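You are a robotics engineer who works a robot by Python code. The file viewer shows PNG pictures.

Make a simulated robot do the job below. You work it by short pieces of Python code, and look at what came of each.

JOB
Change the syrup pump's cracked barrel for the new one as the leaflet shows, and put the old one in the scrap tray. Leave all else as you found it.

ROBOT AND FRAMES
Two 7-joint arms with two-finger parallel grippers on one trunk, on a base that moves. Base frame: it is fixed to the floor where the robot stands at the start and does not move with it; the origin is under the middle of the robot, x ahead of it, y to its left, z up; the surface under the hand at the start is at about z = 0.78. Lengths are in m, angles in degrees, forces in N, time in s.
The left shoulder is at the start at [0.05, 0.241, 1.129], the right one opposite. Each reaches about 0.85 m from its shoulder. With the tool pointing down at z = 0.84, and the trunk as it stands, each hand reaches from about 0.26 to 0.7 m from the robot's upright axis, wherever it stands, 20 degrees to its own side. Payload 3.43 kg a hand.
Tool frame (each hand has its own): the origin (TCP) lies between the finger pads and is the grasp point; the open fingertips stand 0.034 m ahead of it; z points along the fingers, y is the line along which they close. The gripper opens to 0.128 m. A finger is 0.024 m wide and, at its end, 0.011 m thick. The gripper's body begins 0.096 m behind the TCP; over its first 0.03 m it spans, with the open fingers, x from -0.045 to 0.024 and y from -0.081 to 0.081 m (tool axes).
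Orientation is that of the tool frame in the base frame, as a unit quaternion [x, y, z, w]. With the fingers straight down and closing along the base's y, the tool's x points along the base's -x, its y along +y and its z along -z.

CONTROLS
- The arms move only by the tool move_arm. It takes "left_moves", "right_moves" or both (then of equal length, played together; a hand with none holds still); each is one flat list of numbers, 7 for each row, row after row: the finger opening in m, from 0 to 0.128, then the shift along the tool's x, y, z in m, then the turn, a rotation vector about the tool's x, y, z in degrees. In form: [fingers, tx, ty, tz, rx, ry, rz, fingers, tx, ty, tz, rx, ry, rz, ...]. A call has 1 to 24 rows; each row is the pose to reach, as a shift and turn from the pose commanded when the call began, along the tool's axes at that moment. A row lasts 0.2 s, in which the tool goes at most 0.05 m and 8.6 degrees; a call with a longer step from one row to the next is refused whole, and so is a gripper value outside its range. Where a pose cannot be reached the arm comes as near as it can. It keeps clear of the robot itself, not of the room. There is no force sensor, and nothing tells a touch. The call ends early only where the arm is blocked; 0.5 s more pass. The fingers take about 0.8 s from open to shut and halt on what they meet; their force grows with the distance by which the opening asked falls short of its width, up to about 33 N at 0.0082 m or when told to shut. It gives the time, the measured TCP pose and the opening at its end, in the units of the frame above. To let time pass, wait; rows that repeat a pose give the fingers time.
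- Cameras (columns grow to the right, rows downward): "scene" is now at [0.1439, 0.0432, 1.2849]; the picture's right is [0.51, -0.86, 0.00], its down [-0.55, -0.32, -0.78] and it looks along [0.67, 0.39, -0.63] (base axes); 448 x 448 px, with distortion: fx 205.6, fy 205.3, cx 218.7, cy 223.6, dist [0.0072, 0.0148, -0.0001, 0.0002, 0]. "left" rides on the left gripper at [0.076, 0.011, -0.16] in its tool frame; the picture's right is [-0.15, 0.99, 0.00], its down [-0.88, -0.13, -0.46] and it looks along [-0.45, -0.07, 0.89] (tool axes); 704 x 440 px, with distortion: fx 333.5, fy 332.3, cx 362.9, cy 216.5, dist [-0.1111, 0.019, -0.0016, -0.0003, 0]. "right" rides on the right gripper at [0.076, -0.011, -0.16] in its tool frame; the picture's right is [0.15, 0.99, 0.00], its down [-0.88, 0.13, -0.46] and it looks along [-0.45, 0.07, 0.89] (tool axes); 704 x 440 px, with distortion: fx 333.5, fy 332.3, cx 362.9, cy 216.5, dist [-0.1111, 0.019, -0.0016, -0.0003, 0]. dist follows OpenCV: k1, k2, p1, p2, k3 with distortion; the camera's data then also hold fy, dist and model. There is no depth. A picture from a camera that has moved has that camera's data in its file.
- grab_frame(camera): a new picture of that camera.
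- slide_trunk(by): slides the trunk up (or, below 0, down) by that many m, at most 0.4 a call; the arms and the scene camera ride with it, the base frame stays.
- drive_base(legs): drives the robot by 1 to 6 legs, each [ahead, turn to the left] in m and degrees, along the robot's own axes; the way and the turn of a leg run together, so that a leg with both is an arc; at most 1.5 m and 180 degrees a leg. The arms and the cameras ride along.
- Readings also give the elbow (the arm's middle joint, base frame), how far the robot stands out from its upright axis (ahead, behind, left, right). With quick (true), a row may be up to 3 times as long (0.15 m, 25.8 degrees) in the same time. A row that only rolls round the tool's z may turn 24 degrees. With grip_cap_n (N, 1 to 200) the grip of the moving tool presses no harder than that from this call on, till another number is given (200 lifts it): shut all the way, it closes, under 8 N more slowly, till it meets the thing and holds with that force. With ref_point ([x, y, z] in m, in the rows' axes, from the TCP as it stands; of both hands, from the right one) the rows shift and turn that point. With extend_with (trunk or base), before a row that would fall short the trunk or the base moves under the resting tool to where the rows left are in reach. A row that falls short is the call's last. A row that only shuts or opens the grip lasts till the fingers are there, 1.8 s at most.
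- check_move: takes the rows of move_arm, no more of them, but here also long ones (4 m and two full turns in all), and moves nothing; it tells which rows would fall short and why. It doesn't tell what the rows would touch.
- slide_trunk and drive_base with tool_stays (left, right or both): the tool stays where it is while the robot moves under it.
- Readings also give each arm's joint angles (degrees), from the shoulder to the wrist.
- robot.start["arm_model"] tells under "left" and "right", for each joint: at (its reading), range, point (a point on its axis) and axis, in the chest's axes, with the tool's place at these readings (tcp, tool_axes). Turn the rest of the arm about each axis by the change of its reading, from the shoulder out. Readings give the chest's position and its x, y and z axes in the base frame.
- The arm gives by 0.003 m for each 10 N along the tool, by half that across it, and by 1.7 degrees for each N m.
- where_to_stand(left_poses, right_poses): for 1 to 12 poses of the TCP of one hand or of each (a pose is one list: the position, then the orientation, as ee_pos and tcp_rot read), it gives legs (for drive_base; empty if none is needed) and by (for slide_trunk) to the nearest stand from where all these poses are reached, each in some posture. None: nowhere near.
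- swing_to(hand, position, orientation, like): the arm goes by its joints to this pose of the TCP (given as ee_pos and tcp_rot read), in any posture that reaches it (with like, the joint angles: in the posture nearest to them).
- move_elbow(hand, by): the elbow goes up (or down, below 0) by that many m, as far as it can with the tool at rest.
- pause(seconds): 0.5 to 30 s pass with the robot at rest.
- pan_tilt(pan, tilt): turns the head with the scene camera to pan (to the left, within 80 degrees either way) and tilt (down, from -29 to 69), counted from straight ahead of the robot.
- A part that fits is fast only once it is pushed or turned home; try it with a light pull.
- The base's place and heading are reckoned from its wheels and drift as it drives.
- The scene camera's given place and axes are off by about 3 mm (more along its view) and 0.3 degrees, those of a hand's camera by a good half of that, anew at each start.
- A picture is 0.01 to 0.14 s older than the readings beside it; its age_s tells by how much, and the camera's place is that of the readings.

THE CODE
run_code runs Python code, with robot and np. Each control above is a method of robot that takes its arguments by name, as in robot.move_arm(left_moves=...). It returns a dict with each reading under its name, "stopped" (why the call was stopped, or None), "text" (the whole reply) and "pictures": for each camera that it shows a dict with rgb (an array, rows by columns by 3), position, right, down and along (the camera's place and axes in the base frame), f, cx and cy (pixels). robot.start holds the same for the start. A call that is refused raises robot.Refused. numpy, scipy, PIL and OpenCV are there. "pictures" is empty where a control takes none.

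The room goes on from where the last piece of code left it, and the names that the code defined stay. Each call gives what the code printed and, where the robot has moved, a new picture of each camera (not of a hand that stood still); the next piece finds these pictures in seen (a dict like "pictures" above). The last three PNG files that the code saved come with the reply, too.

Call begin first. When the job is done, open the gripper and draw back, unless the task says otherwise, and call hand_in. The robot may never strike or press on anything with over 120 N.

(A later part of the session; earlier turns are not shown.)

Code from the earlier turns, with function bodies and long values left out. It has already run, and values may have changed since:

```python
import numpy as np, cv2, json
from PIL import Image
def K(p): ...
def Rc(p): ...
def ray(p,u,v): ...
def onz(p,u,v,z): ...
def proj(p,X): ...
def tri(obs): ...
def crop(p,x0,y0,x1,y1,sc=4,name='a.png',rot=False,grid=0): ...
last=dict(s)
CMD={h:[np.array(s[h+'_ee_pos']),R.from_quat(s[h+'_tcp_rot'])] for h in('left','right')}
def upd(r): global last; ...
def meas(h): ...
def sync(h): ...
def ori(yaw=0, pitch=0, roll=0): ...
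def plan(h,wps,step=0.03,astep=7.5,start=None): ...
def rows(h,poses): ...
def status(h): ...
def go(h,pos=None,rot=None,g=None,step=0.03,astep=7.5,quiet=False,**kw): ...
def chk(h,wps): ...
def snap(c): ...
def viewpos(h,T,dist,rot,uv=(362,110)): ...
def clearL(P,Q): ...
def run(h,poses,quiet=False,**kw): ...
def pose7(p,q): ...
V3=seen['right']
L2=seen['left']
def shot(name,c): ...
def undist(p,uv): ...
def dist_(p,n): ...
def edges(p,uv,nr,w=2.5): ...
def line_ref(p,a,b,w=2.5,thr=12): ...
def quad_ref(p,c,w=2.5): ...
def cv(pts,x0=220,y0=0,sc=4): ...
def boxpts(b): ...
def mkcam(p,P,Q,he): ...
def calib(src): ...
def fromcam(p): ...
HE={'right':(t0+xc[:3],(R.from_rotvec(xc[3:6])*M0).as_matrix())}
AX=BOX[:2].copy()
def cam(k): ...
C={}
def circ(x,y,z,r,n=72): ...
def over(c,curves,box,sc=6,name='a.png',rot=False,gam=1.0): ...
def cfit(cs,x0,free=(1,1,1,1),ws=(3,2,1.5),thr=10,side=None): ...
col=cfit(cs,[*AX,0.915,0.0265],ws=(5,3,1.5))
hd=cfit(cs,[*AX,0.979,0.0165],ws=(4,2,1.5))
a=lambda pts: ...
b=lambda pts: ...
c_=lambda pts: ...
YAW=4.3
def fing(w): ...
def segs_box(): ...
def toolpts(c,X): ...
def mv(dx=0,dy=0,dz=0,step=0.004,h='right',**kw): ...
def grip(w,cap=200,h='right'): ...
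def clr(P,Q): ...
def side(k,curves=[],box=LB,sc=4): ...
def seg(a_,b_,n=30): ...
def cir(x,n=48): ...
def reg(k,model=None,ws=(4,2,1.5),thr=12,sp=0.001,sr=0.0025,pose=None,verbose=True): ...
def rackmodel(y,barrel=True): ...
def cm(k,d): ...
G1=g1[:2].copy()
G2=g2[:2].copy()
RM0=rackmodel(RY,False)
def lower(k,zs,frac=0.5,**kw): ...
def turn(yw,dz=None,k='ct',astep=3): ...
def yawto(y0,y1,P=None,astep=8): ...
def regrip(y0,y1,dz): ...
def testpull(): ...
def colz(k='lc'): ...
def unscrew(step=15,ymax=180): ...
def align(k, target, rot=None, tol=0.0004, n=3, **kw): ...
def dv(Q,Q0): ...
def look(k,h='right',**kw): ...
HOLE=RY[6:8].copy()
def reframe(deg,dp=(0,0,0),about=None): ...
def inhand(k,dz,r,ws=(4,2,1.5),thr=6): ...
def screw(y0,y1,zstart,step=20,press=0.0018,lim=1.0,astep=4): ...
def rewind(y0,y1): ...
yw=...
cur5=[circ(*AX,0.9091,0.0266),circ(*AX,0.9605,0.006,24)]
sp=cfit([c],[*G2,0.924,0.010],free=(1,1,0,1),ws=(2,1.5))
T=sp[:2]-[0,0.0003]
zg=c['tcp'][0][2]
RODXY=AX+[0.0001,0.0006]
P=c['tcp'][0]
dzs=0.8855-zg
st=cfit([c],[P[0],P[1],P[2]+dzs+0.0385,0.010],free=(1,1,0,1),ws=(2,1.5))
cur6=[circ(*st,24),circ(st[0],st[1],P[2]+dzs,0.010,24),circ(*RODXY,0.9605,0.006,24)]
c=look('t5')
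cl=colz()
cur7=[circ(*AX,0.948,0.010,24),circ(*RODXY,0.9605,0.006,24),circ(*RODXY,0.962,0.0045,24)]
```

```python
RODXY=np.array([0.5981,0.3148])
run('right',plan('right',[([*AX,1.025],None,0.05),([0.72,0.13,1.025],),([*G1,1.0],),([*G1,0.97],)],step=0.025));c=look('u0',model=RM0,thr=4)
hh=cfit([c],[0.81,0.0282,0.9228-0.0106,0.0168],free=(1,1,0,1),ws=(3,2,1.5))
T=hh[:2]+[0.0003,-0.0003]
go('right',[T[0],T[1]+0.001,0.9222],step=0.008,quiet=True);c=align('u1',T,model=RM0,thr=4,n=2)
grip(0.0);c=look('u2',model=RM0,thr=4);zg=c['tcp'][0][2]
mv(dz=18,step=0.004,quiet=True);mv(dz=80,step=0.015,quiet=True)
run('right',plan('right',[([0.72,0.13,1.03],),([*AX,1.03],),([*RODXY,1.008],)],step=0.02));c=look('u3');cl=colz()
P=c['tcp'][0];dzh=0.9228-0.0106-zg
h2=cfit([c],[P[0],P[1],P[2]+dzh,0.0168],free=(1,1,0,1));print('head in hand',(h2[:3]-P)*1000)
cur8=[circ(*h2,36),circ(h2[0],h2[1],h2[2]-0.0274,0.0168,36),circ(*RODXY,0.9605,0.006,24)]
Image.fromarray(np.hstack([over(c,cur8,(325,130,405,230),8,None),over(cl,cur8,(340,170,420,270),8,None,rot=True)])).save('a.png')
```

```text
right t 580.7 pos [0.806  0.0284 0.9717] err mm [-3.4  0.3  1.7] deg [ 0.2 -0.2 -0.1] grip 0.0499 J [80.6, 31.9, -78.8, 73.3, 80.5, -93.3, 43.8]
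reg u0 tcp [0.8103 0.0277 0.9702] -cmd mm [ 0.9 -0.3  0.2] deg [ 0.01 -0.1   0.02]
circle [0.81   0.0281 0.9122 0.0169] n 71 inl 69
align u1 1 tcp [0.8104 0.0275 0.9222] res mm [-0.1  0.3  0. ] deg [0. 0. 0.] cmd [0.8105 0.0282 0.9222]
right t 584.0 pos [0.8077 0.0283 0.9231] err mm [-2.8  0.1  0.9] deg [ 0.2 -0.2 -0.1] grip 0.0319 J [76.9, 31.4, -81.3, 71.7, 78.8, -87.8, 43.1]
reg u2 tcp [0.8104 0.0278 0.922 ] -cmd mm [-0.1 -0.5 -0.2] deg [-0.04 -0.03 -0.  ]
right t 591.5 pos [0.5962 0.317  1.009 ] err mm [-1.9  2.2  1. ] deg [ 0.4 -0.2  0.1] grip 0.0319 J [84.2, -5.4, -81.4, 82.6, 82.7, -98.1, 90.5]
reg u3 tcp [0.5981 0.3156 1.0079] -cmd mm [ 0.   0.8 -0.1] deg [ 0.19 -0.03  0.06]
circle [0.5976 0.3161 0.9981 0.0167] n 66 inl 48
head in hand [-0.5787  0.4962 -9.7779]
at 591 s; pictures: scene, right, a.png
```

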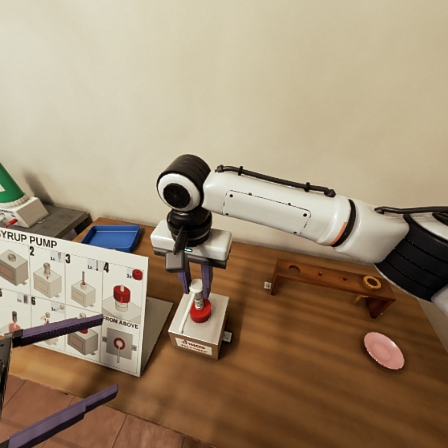

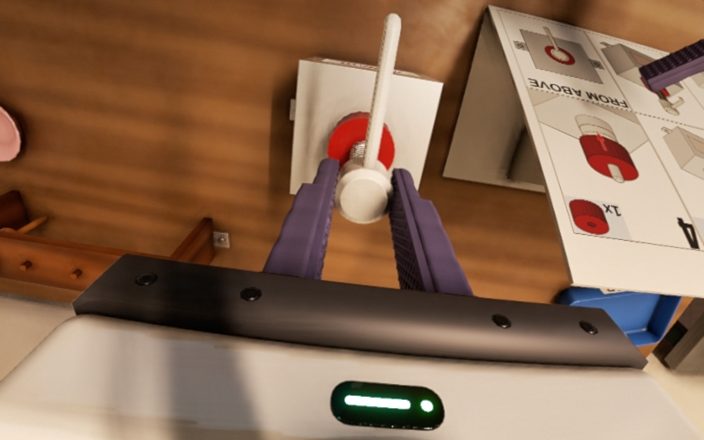

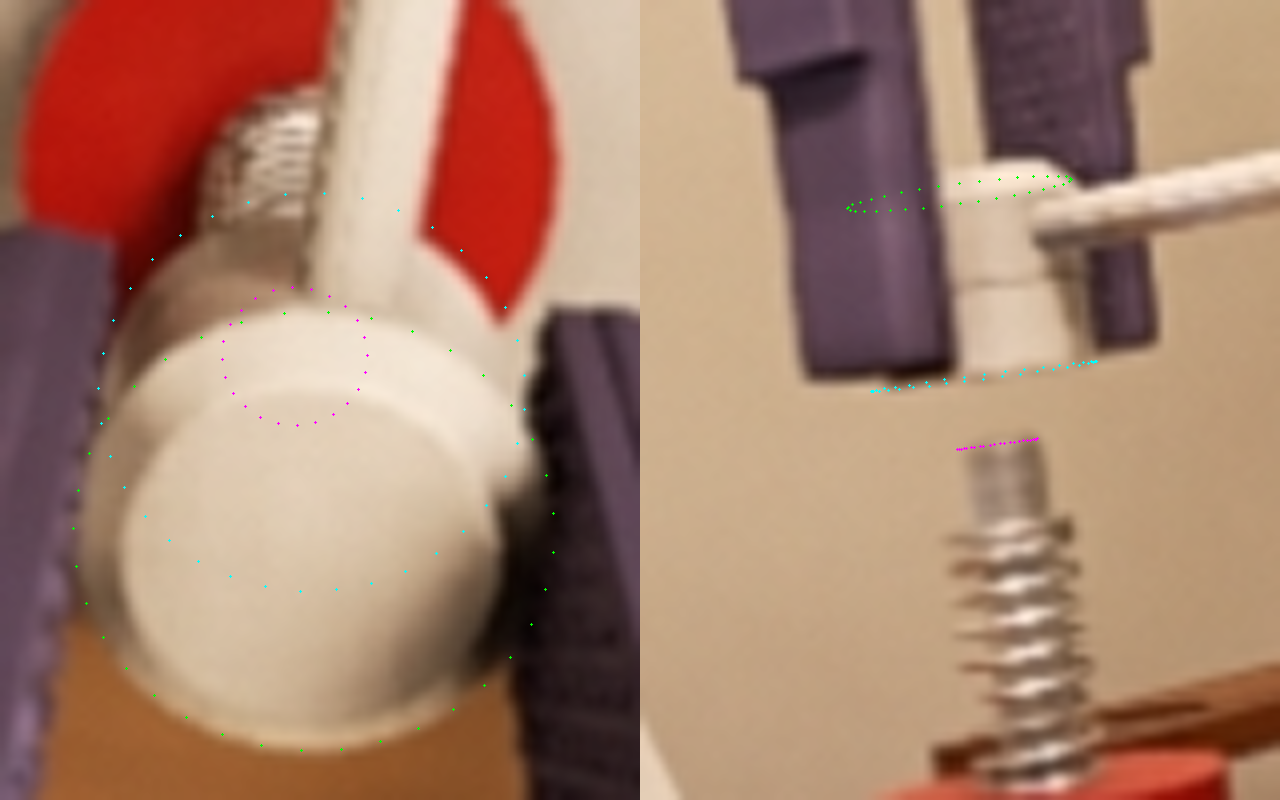

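```python
T=RODXY-[-0.0005,0.0004]
go('right',[T[0],T[1]-0.0006,1.002],step=0.003,quiet=True);c=align('u4',T,n=2,tol=0.0003)
c=lower('u5',[0.999,0.997,0.995,0.992,0.990,0.988,0.986,0.984])
cl=colz();cur9=[circ(*hd),circ(*AX,0.949,0.0168,36)]
Image.fromarray(np.hstack([over(c,cur9,(325,130,405,230),8,None),over(cl,cur9,(340,150,420,250),8,None,rot=True)])).save('a.png')
```

```text
align u4 2 tcp [0.5982 0.3144 1.0021] res mm [0.4 0.  0. ] deg [0. 0. 0.] cmd [0.5984 0.3135 1.002 ]
  cmd z 0.9990 tcp [0.5982 0.3143 0.9994] lag 0.4 meas [0.5954 0.3142 1.0019]
  cmd z 0.9970 tcp [0.5983 0.3144 0.9972] lag 0.2 meas [0.596  0.3152 0.998 ]
  cmd z 0.9950 tcp [0.5985 0.3139 0.9964] lag 1.4 meas [0.5952 0.315  0.9987]
stall
at 595 s; pictures: scene, right, a.png
```

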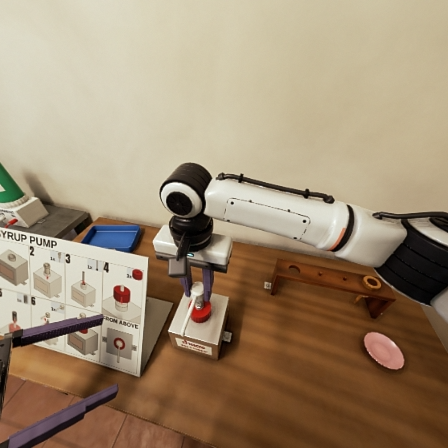

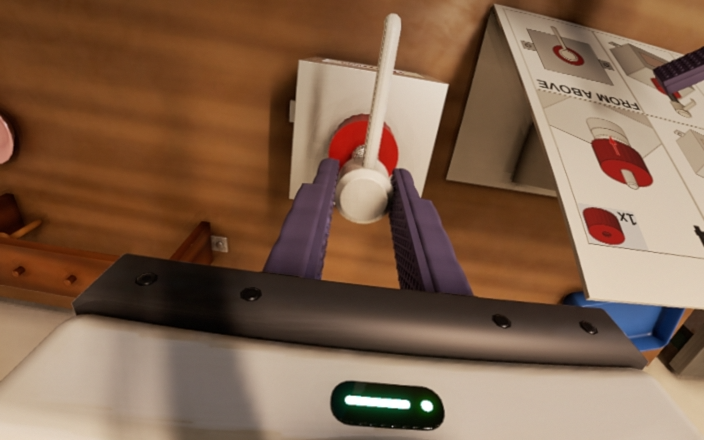

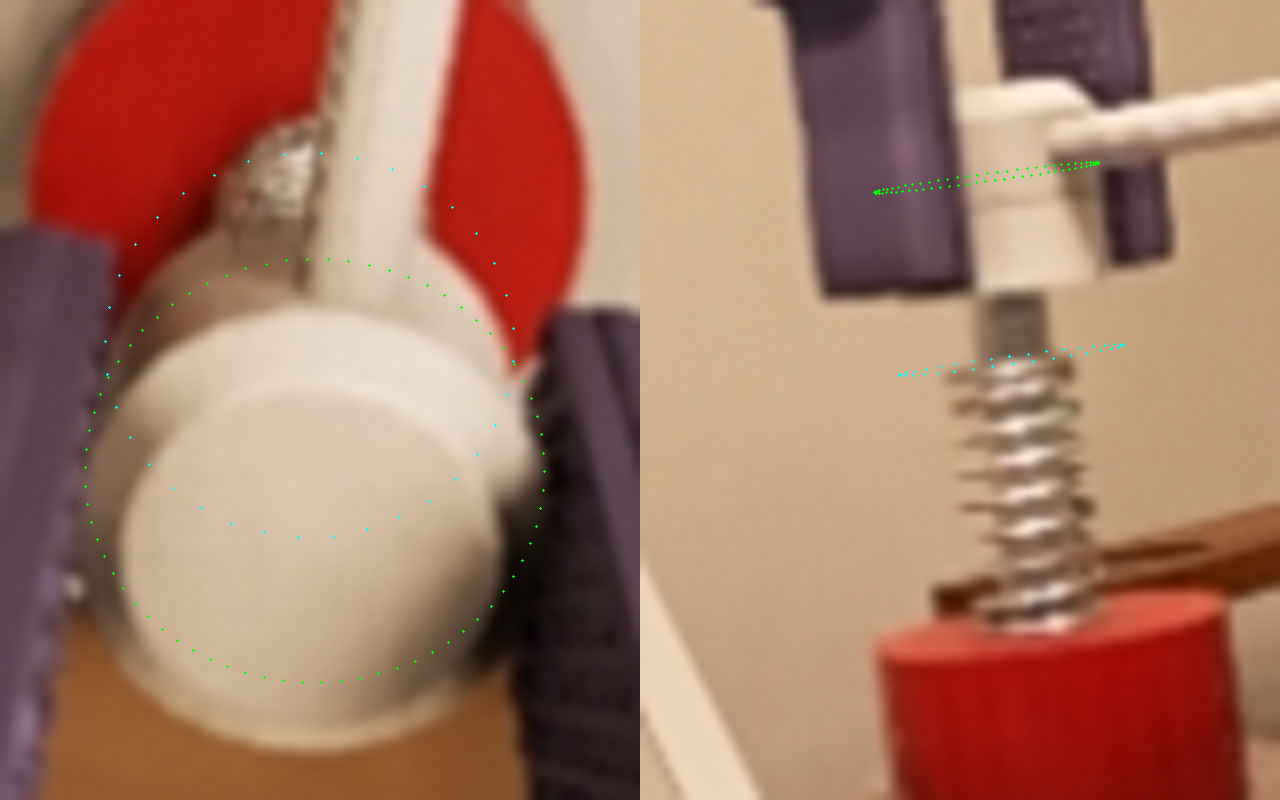

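```python
for i in range(14):
    mv(dz=-1.5,step=0.001,quiet=True);c=look('u6',verbose=False);lag=c['tcp'][0][2]-CMD['right'][0][2]
    print('cmd %.4f'%CMD['right'][0][2],c['tcp'][0],'lag %.1f'%(lag*1000))
    if lag>0.0058: break
cl=colz()
Image.fromarray(np.hstack([over(c,cur9,(325,130,405,230),8,None),over(cl,cur9,(340,150,420,250),8,None,rot=True)])).save('a.png')
```

```text
cmd 0.9935 [0.5985 0.314  0.9949] lag 1.4
cmd 0.9920 [0.5985 0.3142 0.9947] lag 2.7
cmd 0.9905 [0.5984 0.3145 0.9928] lag 2.3
cmd 0.9890 [0.5983 0.3147 0.9919] lag 2.9
cmd 0.9875 [0.5983 0.3152 0.9916] lag 4.1
cmd 0.9860 [0.5983 0.3151 0.9909] lag 4.9
cmd 0.9845 [0.5984 0.3149 0.9902] lag 5.7
cmd 0.9830 [0.5984 0.3147 0.9873] lag 4.3
cmd 0.9815 [0.5983 0.3145 0.9865] lag 5.0
cmd 0.9800 [0.5982 0.3141 0.9861] lag 6.1
at 601 s; pictures: scene, right, a.png
```

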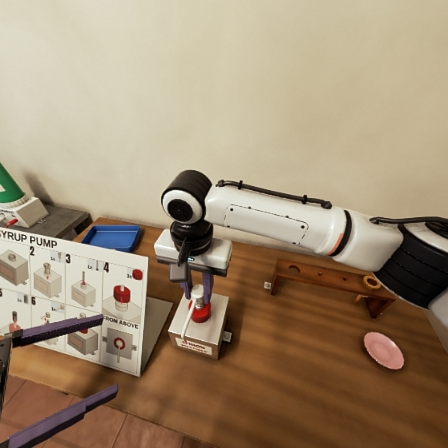

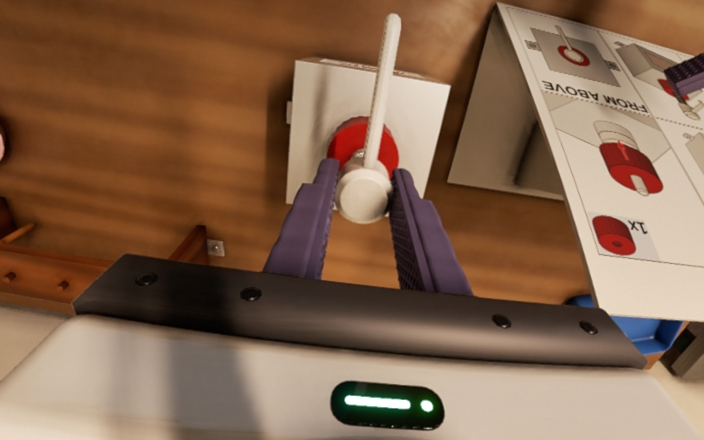

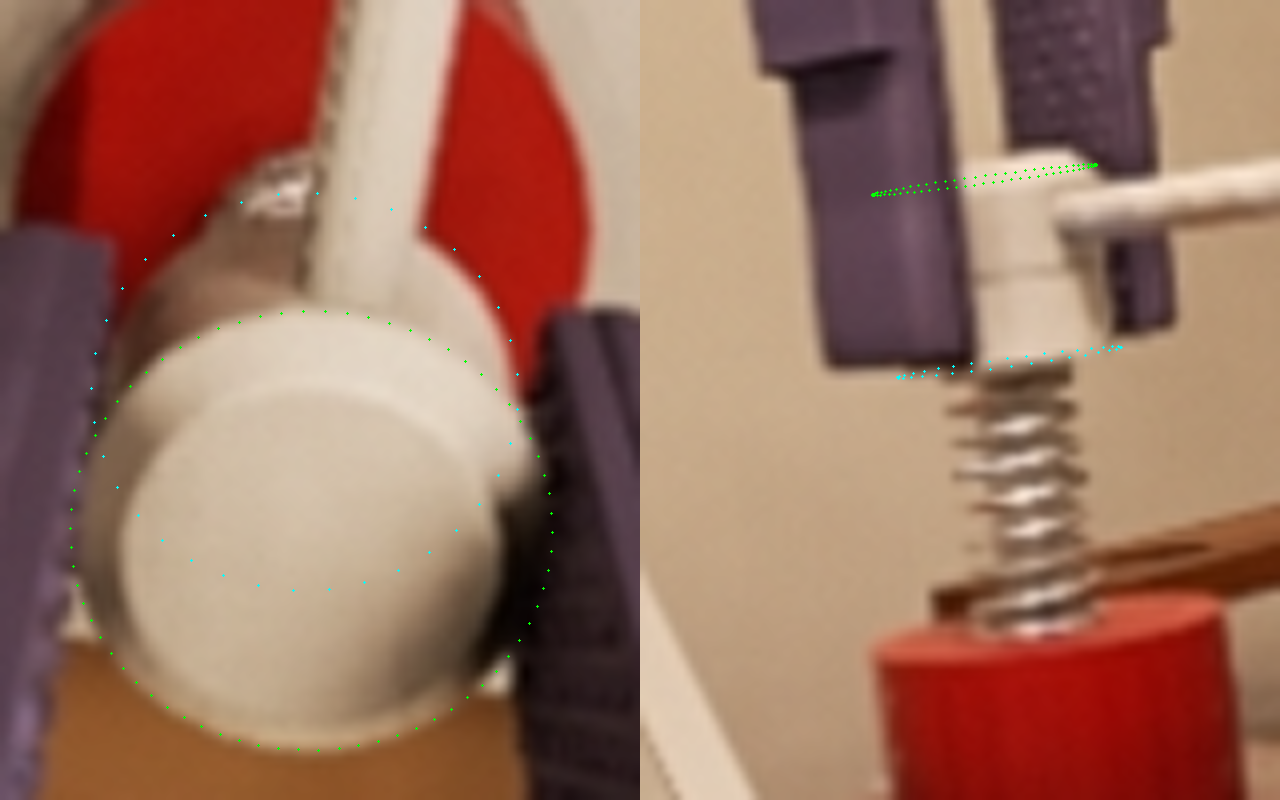

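```python
for i in range(2):
    mv(dz=-1.2,step=0.001,quiet=True);c=look('u6',verbose=False);print('cmd %.4f'%CMD['right'][0][2],c['tcp'][0])
zseat=c['tcp'][0][2];im1=over(colz(),cur9,(340,150,420,270),7,None,rot=True)
go('right',[0.5981,0.3137,0.9865],step=0.002,quiet=True);c=look('u7')
go('right',[0.5981,0.3137,1.0065],step=0.002,quiet=True);c=look('u8');im2=over(colz(),cur9,(340,150,420,270),7,None,rot=True)
Image.fromarray(np.hstack([im1,im2])).save('a.png')
```

```text
cmd 0.9788 [0.598  0.3142 0.986 ]
cmd 0.9776 [0.5984 0.3148 0.9859]
reg u7 tcp [0.5983 0.3144 0.9865] -cmd mm [0.2 0.7 0. ] deg [ 0.2  -0.11  0.03]
reg u8 tcp [0.598  0.3138 1.0064] -cmd mm [-0.1  0.1 -0.1] deg [ 0.2  -0.1   0.04]
at 606 s; pictures: scene, right, a.png
```

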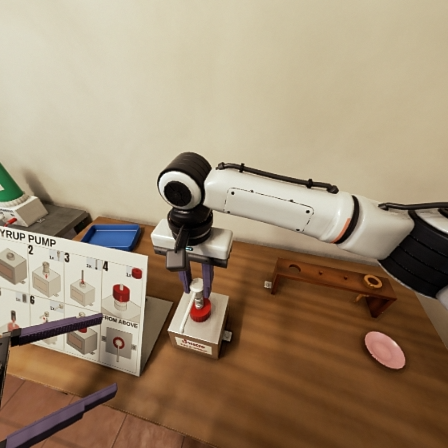

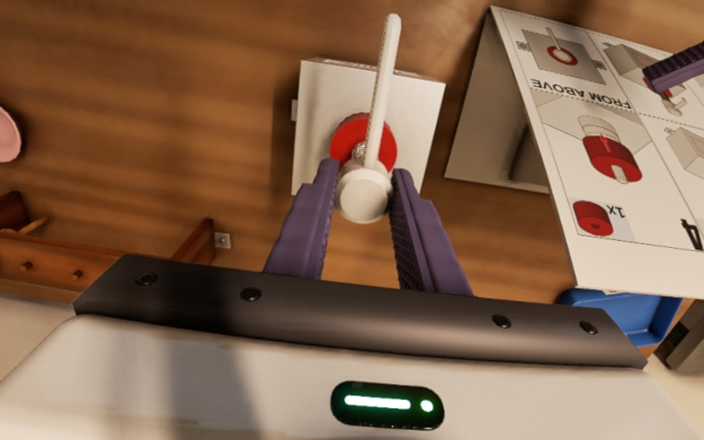

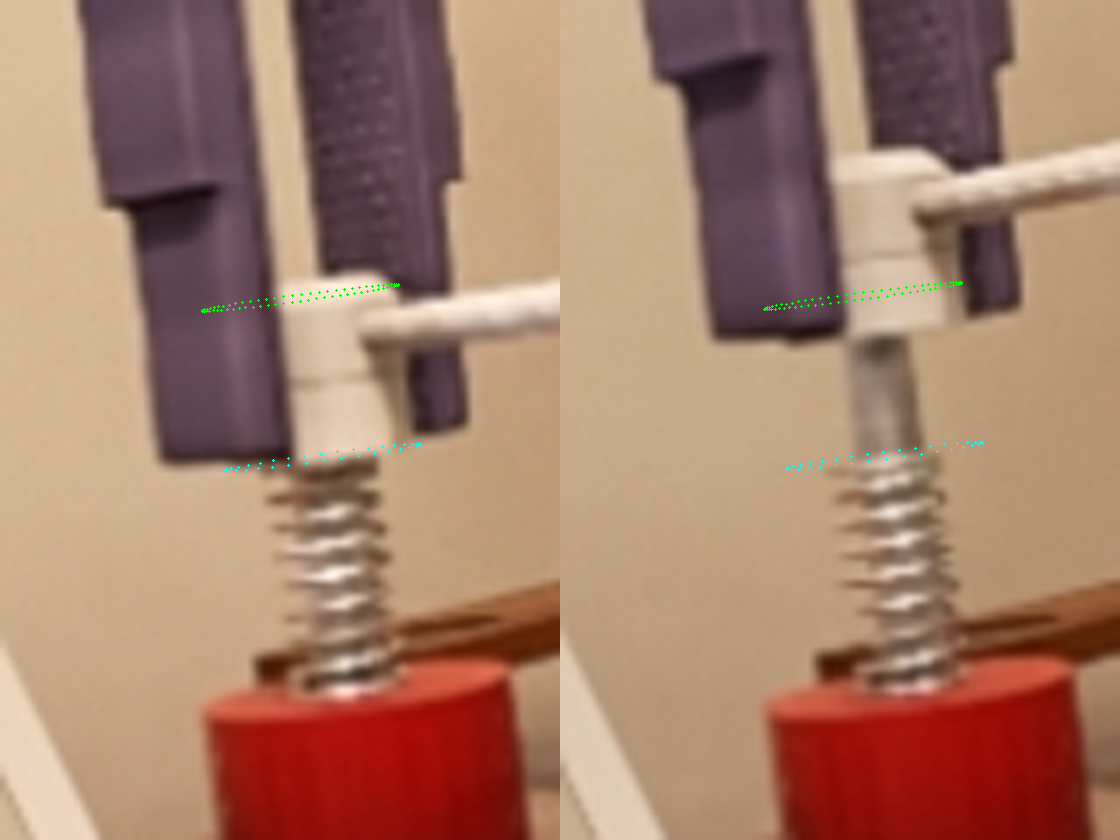

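```python
go('right',[0.5981,0.3137,0.9865],step=0.003,quiet=True);mv(dz=-3,step=0.001,quiet=True);c=look('u9');mv(dz=2.5,step=0.001,quiet=True)
grip(0.056);go('right',[*AX,1.05],step=0.012,quiet=True);c=look('v0');cl=colz()
h3=cfit([c],[*AX,hd[2],0.0168],free=(1,1,0,1))
Image.fromarray(np.hstack([over(C['f0'],[],(300,10,440,200),4,None),over(c,[],(300,10,440,200),4,None)])).save('a.png')
over(cl,cur9+[circ(*col)],(300,125,430,255),6,'b.png',rot=True);0
```

```text
reg u9 tcp [0.598  0.3143 0.986 ] -cmd mm [-0.1  0.6  2.5] deg [ 0.22 -0.13  0.01]
right t 610.6 pos [0.5946 0.3144 0.9881] err mm [-3.5  0.7  2.1] deg [ 0.4 -0.3 -0.1] grip 0.056 J [83.3, -4.9, -83.5, 83.0, 82.1, -95.9, 90.5]
reg v0 tcp [0.5981 0.3152 1.0503] -cmd mm [0.4 1.  0.3] deg [ 0.23 -0.15  0.01]
circle [0.5972 0.3145 0.9764 0.0167] n 50 inl 44
at 612 s; pictures: scene, right, a.png, b.png
```

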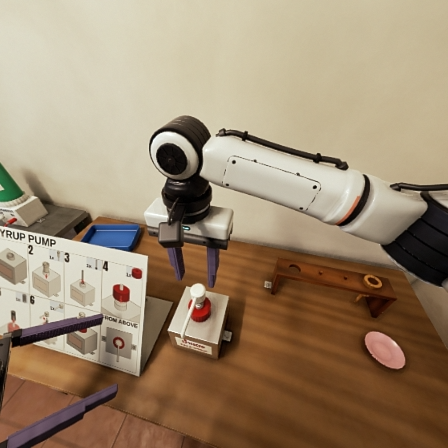

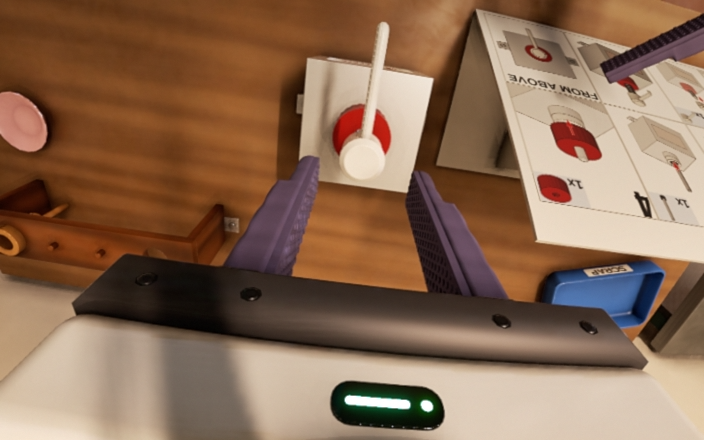

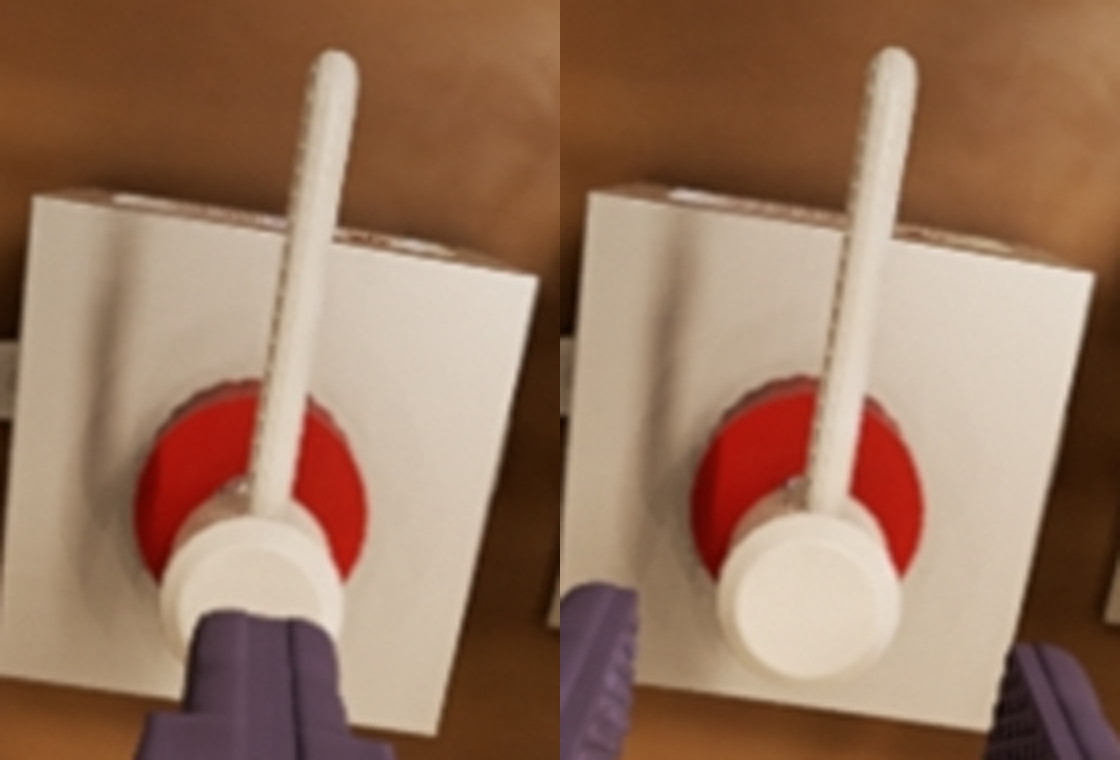

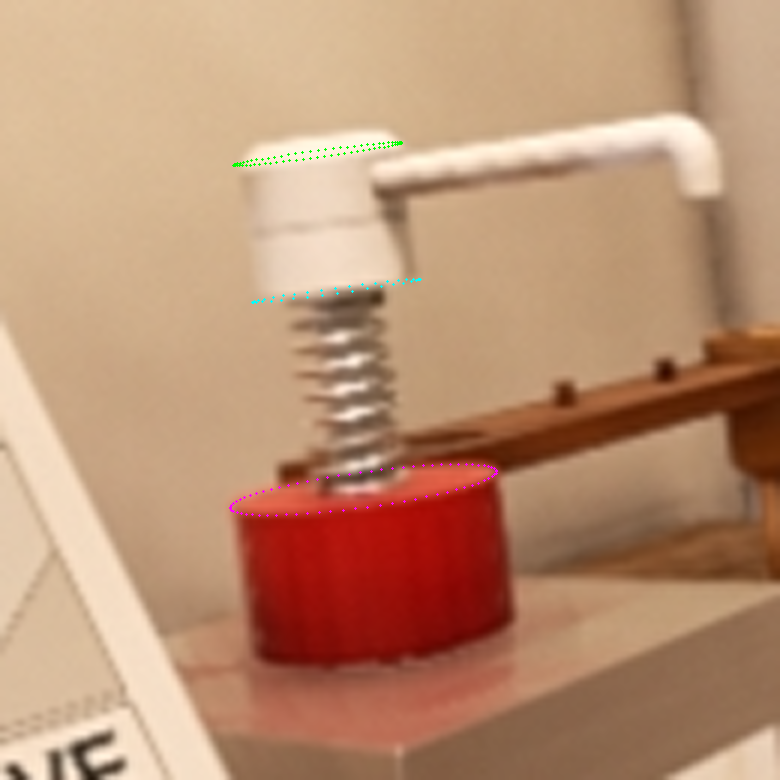

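```python
crop(V3,550,150,704,270,6,'a.png',grid=10);crop(L2,560,0,704,170,5,'b.png',grid=10)
for z in(0.79,0.80,0.81):
    print(z,[onz(V3,u,v,z)[:2] for u,v in[(588,181),(686,183),(654,236),(569,238)]])
    print(z,[onz(L2,u,v,z)[:2] for u,v in[(576,149),(620,15),(693,21),(657,153)]])
print('leaflet top',[onz(C['h62'],u,v,1.038) for u,v in[(538,243),(700,263)]],onz(L2,630,5,1.038))
```

```text
0.79 [array([0.7699, 0.6621]), array([0.7044, 0.8821]), array([0.8442, 0.9263]), array([0.9108, 0.7196])]
0.79 [array([0.7795, 0.6682]), array([0.729 , 0.8728]), array([0.8481, 0.9157]), array([0.9329, 0.7199])]
0.8 [array([0.7665, 0.653 ]), array([0.7021, 0.8691]), array([0.8394, 0.9125]), array([0.9048, 0.7095])]
0.8 [array([0.7723, 0.6685]), array([0.7227, 0.8693]), array([0.8396, 0.9114]), array([0.9228, 0.7192])]
0.81 [array([0.7631, 0.6439]), array([0.6999, 0.8561]), array([0.8347, 0.8987]), array([0.8989, 0.6994])]
0.81 [array([0.7651, 0.6688]), array([0.7165, 0.8657]), array([0.8312, 0.9071]), array([0.9128, 0.7185])]
leaflet top [array([0.6039, 0.4285, 1.038 ]), array([0.5928, 0.5612, 1.038 ])] [0.5771 0.7952 1.038 ]
at 612 s; pictures: a.png, b.png
```

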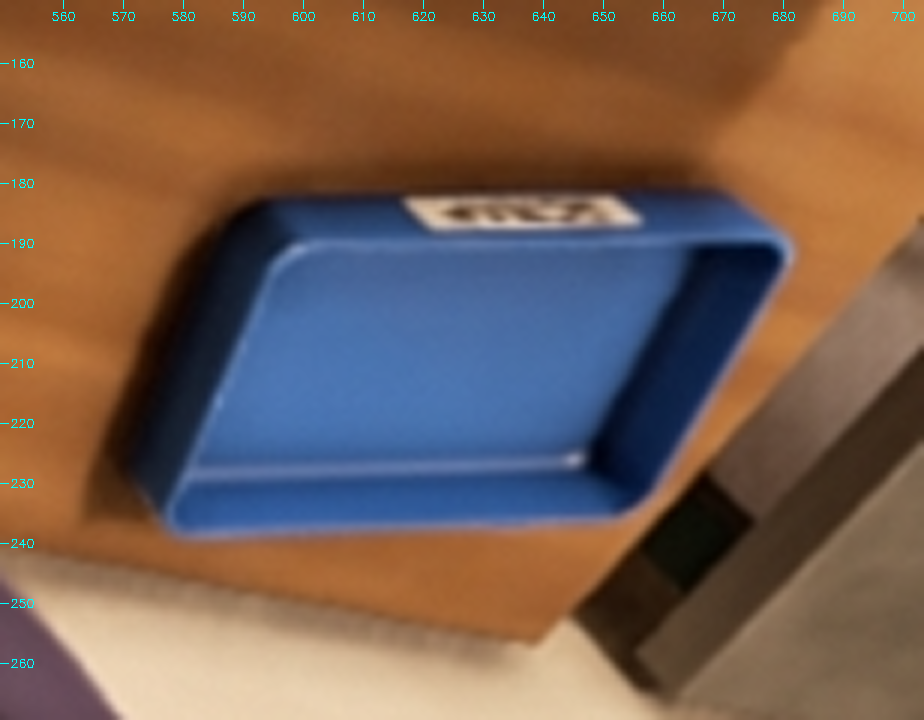

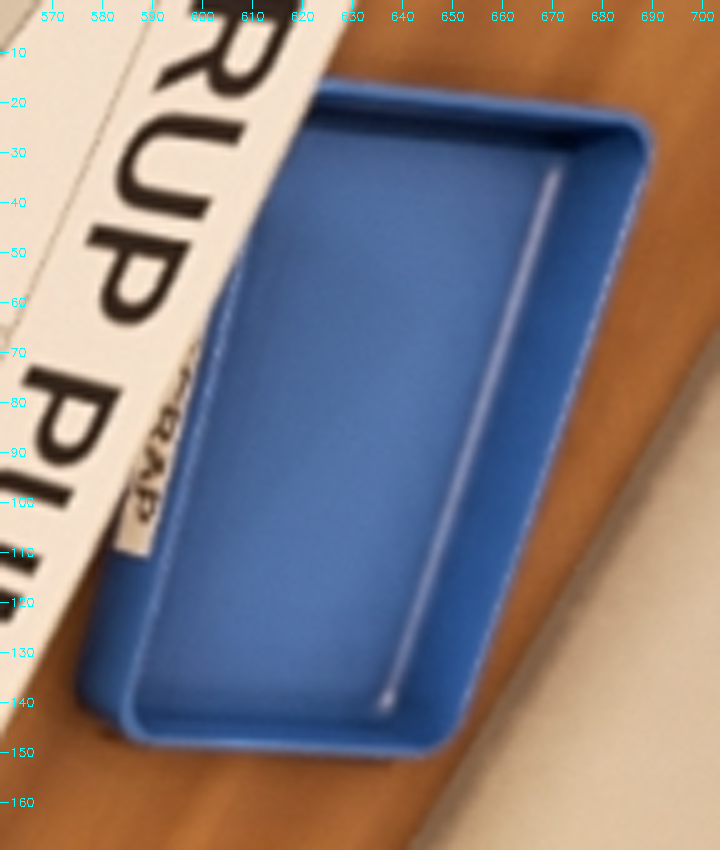

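```python
run('right',plan('right',[([0.72,0.08,1.03],None,0.054),([*HOLE,0.99],),([*HOLE,0.955],)],step=0.025));c=look('w0',model=RM0,thr=4)
ob=cfit([c],[*HOLE,0.8965,0.0195],free=(1,1,0,1),thr=6)
T=ob[:2]+[0.0002,-0.0003]
go('right',[T[0],T[1]+0.001,0.927],step=0.008,quiet=True);c=align('w1',T,model=RM0,thr=4,n=2)
mv(dz=(0.9208-c['tcp'][0][2])*1000,step=0.003,quiet=True);c=look('w2',model=RM0,thr=4)
grip(0.0,cap=30);c=look('w3',model=RM0,thr=4);im1=over(c,[circ(*ob)],(300,120,430,250),5,None)
mv(dz=8,step=0.002,quiet=True);c=look('w4',model=RM0,thr=4);assert c['tcp'][0][2]-CMD['right'][0][2]>-0.002
mv(dz=50,step=0.006,quiet=True);mv(dz=80,step=0.012,quiet=True);c=look('w5',model=RM0,thr=4);im2=over(c,[],(300,120,430,250),5,None)
Image.fromarray(np.hstack([im1,im2])).save('a.png');Image.fromarray(side('l9',box=(270,150,370,280),sc=6)).save('b.png')
```

```text
right t 617.0 pos [ 0.8159 -0.1006  0.9555] err mm [-4.1  1.2  0.5] deg [ 0.5 -0.1  0.1] grip 0.0541 J [79.0, 46.4, -79.3, 72.8, 82.3, -90.1, 29.0]
reg w0 tcp [ 0.8196 -0.1023  0.9546] -cmd mm [-0.4 -0.5 -0.4] deg [0.36 0.11 0.11]
circle [ 0.8206 -0.1012  0.8965  0.02  ] n 71 inl 62
align w1 2 tcp [ 0.8209 -0.1005  0.9263] res mm [-0.2 -1.   0. ] deg [0. 0. 0.] cmd [ 0.8197 -0.1023  0.927 ]
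reg w2 tcp [ 0.8202 -0.1017  0.9207] -cmd mm [ 0.5  0.6 -0.8] deg [0.34 0.11 0.12]
right t 621.5 pos [ 0.8177 -0.1015  0.9222] err mm [-2.   0.8  0.7] deg [ 0.5 -0.1  0.1] grip 0.0383 J [75.7, 45.5, -79.7, 71.0, 80.9, -86.5, 28.2]
reg w3 tcp [ 0.8208 -0.1017  0.9207] -cmd mm [ 1.1  0.6 -0.8] deg [0.34 0.1  0.09]
reg w4 tcp [ 0.8209 -0.1025  0.9302] -cmd mm [ 1.2 -0.2  0.7] deg [0.35 0.1  0.1 ]
reg w5 tcp [ 0.8208 -0.1029  1.0603] -cmd mm [ 1.1 -0.6  0.8] deg [ 0.36 -0.01 -0.02]
at 627 s; pictures: scene, right, a.png, b.png
```

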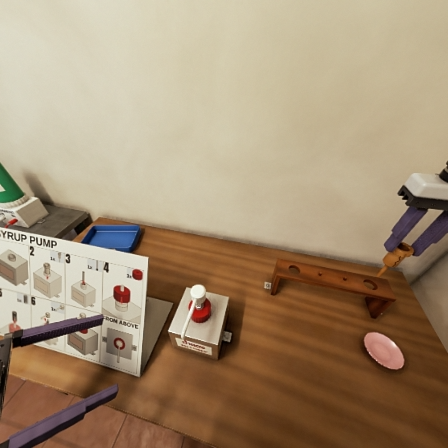

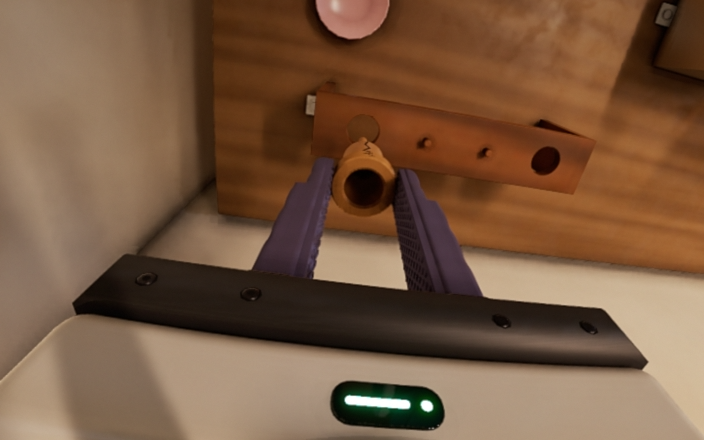

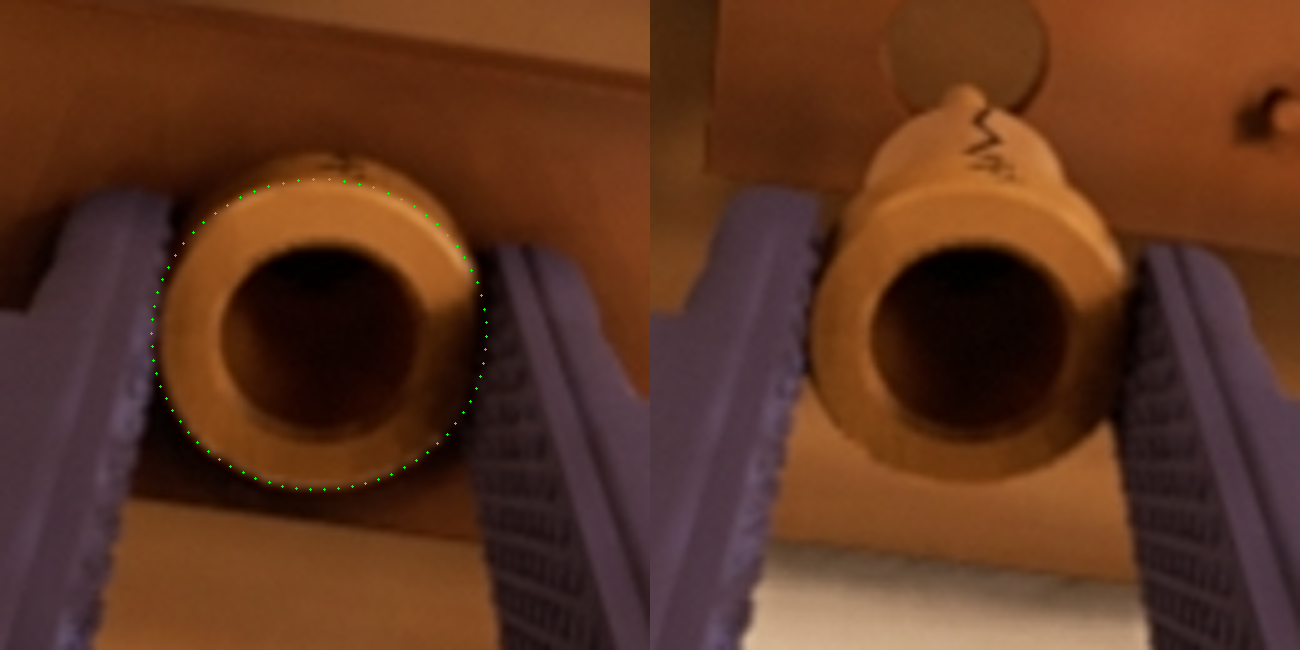

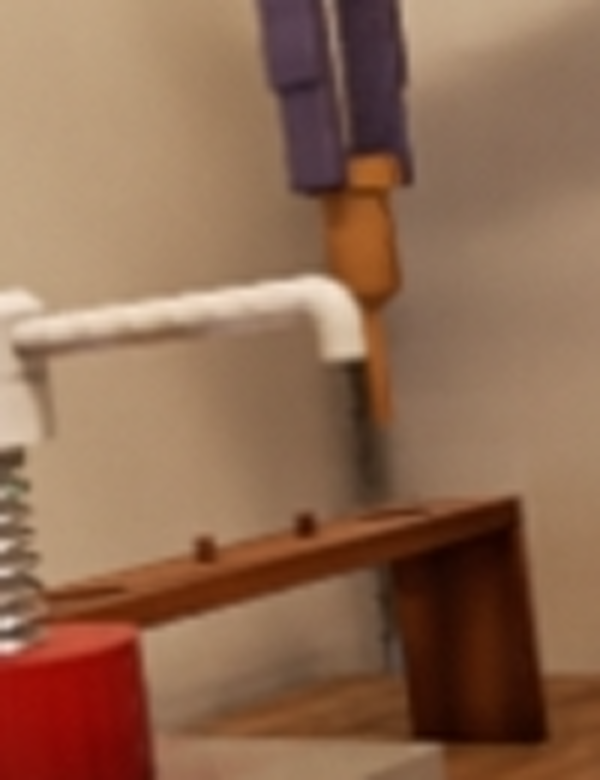

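```python
QR=ori(90,45);QL=ori(-90,45);PH=np.array([0.63,0.15,1.06]);zr=QR.apply([0,0,1]);zl=QL.apply([0,0,1])
TR=PH-0.063*zr;TL=PH-0.026*zl;print(TR,TL)
wr=[([0.68,0.08,1.10],ori(45)),(TR,ori(90)),(TR,QR)]
r=chk('right',wr);assert 'every row' in r['text']
run('right',plan('right',wr[:2],step=0.025));print(last['right_elbow'])
for pt in(15,30,45):
    go('right',TR,ori(90,pt),astep=5,quiet=True);print(pt,last['right_elbow'])
    assert last['right_elbow'][1]>-0.285
status('right')
wl=[([0.38,0.55,0.98],None),([0.38,0.62,1.10],ori(-50,30)),([0.45,0.50,1.18],ori(-80,25)),([0.60,0.33,1.18],ori(-90,35)),(TL-0.08*zl,QL),(TL,QL)]
r=chk('left',wl)
```

```text
[0.63   0.1055 1.1045] [0.63   0.1684 1.0784]
every row is in reach
right t 630.3 pos [0.6271 0.1064 1.1048] err mm [-2.9  0.9  0.3] deg [ 0.3  0.  -0.2] grip 0.0383 J [99.9, 32.8, -80.8, 109.4, 102.9, -100.5, -3.7]
[0.5873, -0.1852, 1.2798]
15 [0.5658, -0.2394, 1.2555]
30 [0.5266, -0.2863, 1.2292]
Traceback (most recent call last):
  File "code89", line 9, in <module>
    assert last['right_elbow'][1]>-0.285
           ^^^^^^^^^^^^^^^^^^^^^^^^^^^^^
AssertionError
at 632 s; pictures: scene, right
```

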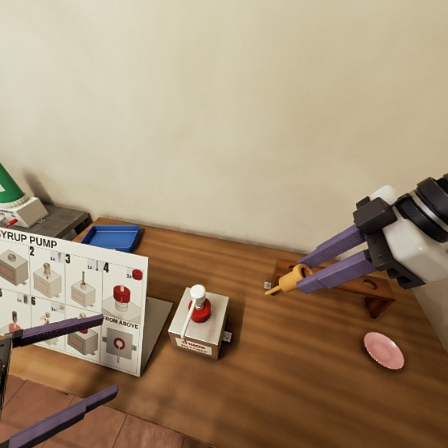

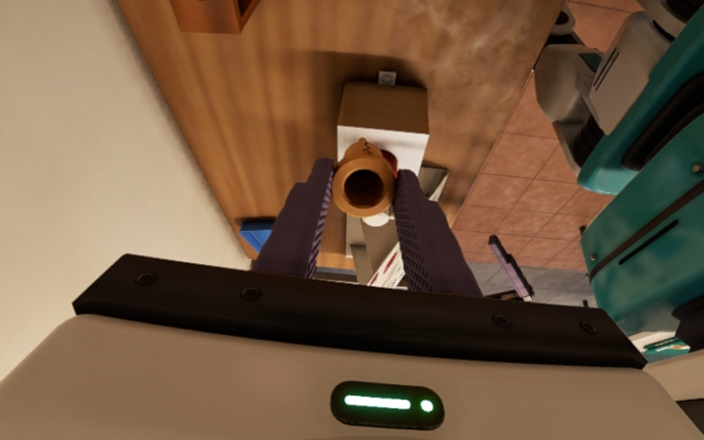

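```python
QR=ori(90,32);QL=ori(-90,58);PH=np.array([0.63,0.20,1.10]);zr=QR.apply([0,0,1]);zl=QL.apply([0,0,1])
TR=PH-0.063*zr;TL=PH-0.026*zl;print(TR,TL,zr@zl)
r=chk('right',[(TR,QR)]);assert 'every row' in r['text']
go('right',TR,QR,step=0.02);print(last['right_elbow'])
wl=[([0.38,0.55,0.98],None),([0.38,0.62,1.10],ori(-50,30)),([0.46,0.50,1.18],ori(-80,30)),(TL-0.09*zl,QL),(TL,QL)]
r=chk('left',wl)
```

```text
[0.63   0.1666 1.1534] [0.63   0.222  1.1138] -1.3029532262222847e-16
every row is in reach
right t 633.5 pos [0.6268 0.1674 1.1549] err mm [-3.2  0.8  1.5] deg [ 0.2 -0.3 -0.2] grip 0.0383 J [92.4, 42.6, -69.0, 114.7, 105.5, -77.6, -7.5]
[0.5673, -0.2349, 1.2494]
every row is in reach
at 633 s; pictures: scene, right
```

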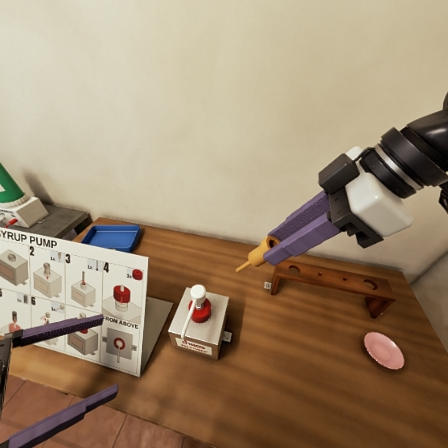

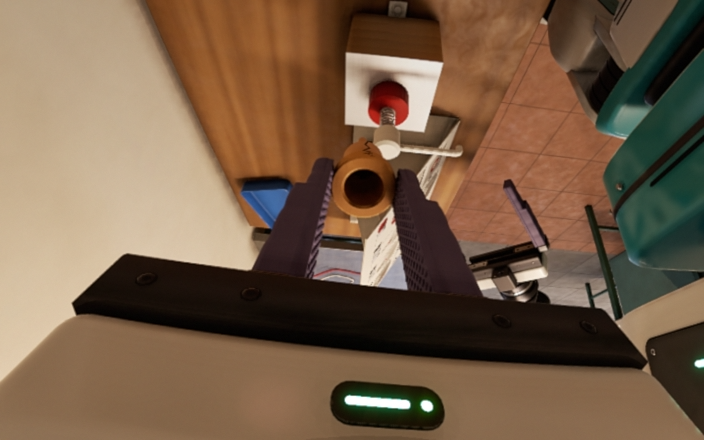

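```python
run('left',plan('left',wl[:3],step=0.025));print(last['left_elbow'])
go('left',TL-0.09*zl,QL,g=0.06,step=0.025);go('left',TL-0.05*zl,QL,step=0.01);print(last['left_elbow'])
def barrel_pts(P,Q):
    o=[]
    for z,r_ in((0.024,0.0195),(0.036,0.0195),(0.079,0.015),(0.136,0.0035)): o.append(P+Q.apply(circ(0,0,z,r_,24)))
    return o
p=shot('x0','left');Pr,Qr=meas('right');Pl,Ql=meas('left')
print('body in left tool',Ql.inv().apply(Pr+Qr.apply([0,0,0.063])-Pl),'axis',Ql.inv().apply(Qr.apply([0,0,1])))
cl=mkcam(p,Pl,Ql,HE['left']);over(cl,barrel_pts(Pr,Qr),(260,30,480,290),4,'a.png');0
```

```text
left t 638.2 pos [0.4587 0.5022 1.1803] err mm [-1.3  2.2  0.3] deg [-0.   0.2  0.3] grip 0.1279 J [48.9, 101.7, -21.8, 122.6, 137.5, -91.4, -53.7]
[0.1691, 0.7024, 1.2832]
left t 640.9 pos [0.6277 0.2994 1.163 ] err mm [-2.3  1.   1.5] deg [ 0.2 -0.2  0.1] grip 0.0603 J [56.7, 41.2, -32.3, 104.6, 113.3, -85.4, -40.5]
left t 642.1 pos [0.6277 0.266  1.142 ] err mm [-2.3  1.5  1.7] deg [ 0.3 -0.3  0.2] grip 0.0603 J [54.9, 38.1, -35.3, 107.1, 108.7, -81.4, -38.6]
[0.4266, 0.6151, 1.1011]
body in left tool [-0.0004 -0.001   0.0767] axis [ 1.    -0.    -0.001]
at 642 s; pictures: scene, left, a.png
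```

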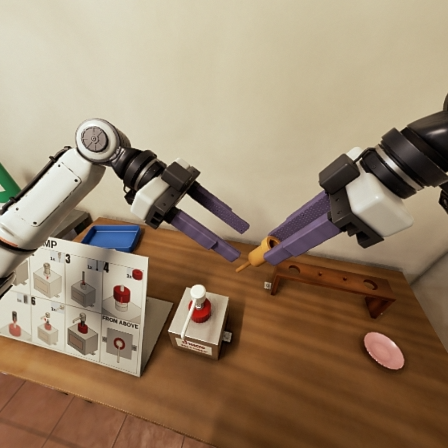

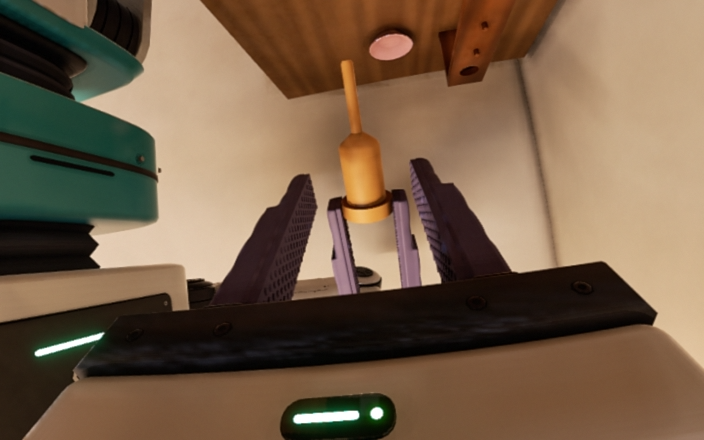

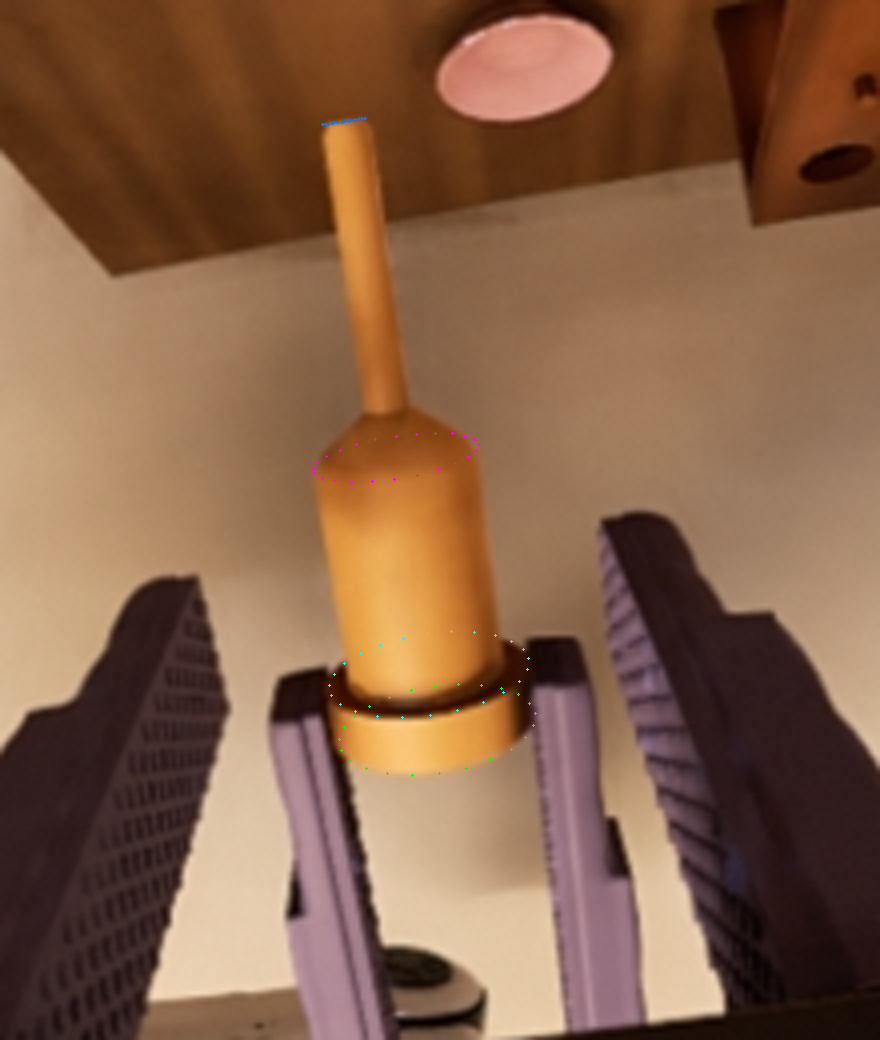

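```python
r=upd(robot.move_elbow(hand='left',by=0.12));print(r['stopped'],r['left_elbow']);status('left')
Pr,Qr=meas('right');Pl,Ql=meas('left');b_=Ql.inv().apply(Pr+Qr.apply([0,0,0.063])-Pl);print(b_)
assert abs(b_[1])<0.004 and abs(b_[0])<0.004
go('left',CMD['left'][0]+QL.apply([0,-0.0008,0.0507]),step=0.006)
Pr,Qr=meas('right');Pl,Ql=meas('left');print(Ql.inv().apply(Pr+Qr.apply([0,0,0.063])-Pl),last['left_elbow'])
grip(0.0,cap=18,h='left');status('right')
p=shot('x1','left');Pl,Ql=meas('left');cl=mkcam(p,Pl,Ql,HE['left']);over(cl,barrel_pts(*meas('right')),(260,30,480,290),4,'a.png');0
```

```text
None [0.4069, 0.665, 1.2209]
left t 643.7 pos [0.6281 0.2661 1.1417] err mm [-1.9  1.6  1.4] deg [ 0.2 -0.2  0.1] grip 0.0603 J [85.7, 52.7, -78.0, 107.1, 133.1, -58.4, -53.1]
[ 0.0007 -0.0011  0.0762]
left t 645.9 pos [0.6281 0.2218 1.1155] err mm [-1.1  0.3  2.1] deg [ 0.3 -0.2  0.2] grip 0.0603 J [85.6, 47.4, -82.2, 108.5, 129.0, -51.2, -49.9]
[ 0.0019 -0.0011  0.0245] [0.4292, 0.6489, 1.2121]
left t 648.9 pos [0.6258 0.2223 1.1143] err mm [-3.4  0.8  0.9] deg [ 0.3 -0.2  0. ] grip 0.029 J [85.5, 47.4, -82.1, 108.5, 128.8, -51.3, -49.8]
right t 648.9 pos [0.6271 0.167  1.1521] err mm [-2.9  0.4 -1.3] deg [ 0.5 -0.1 -0.1] grip 0.0383 J [94.1, 43.1, -70.7, 114.6, 106.7, -76.4, -7.9]
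at 649 s; pictures: scene, left, a.png
```

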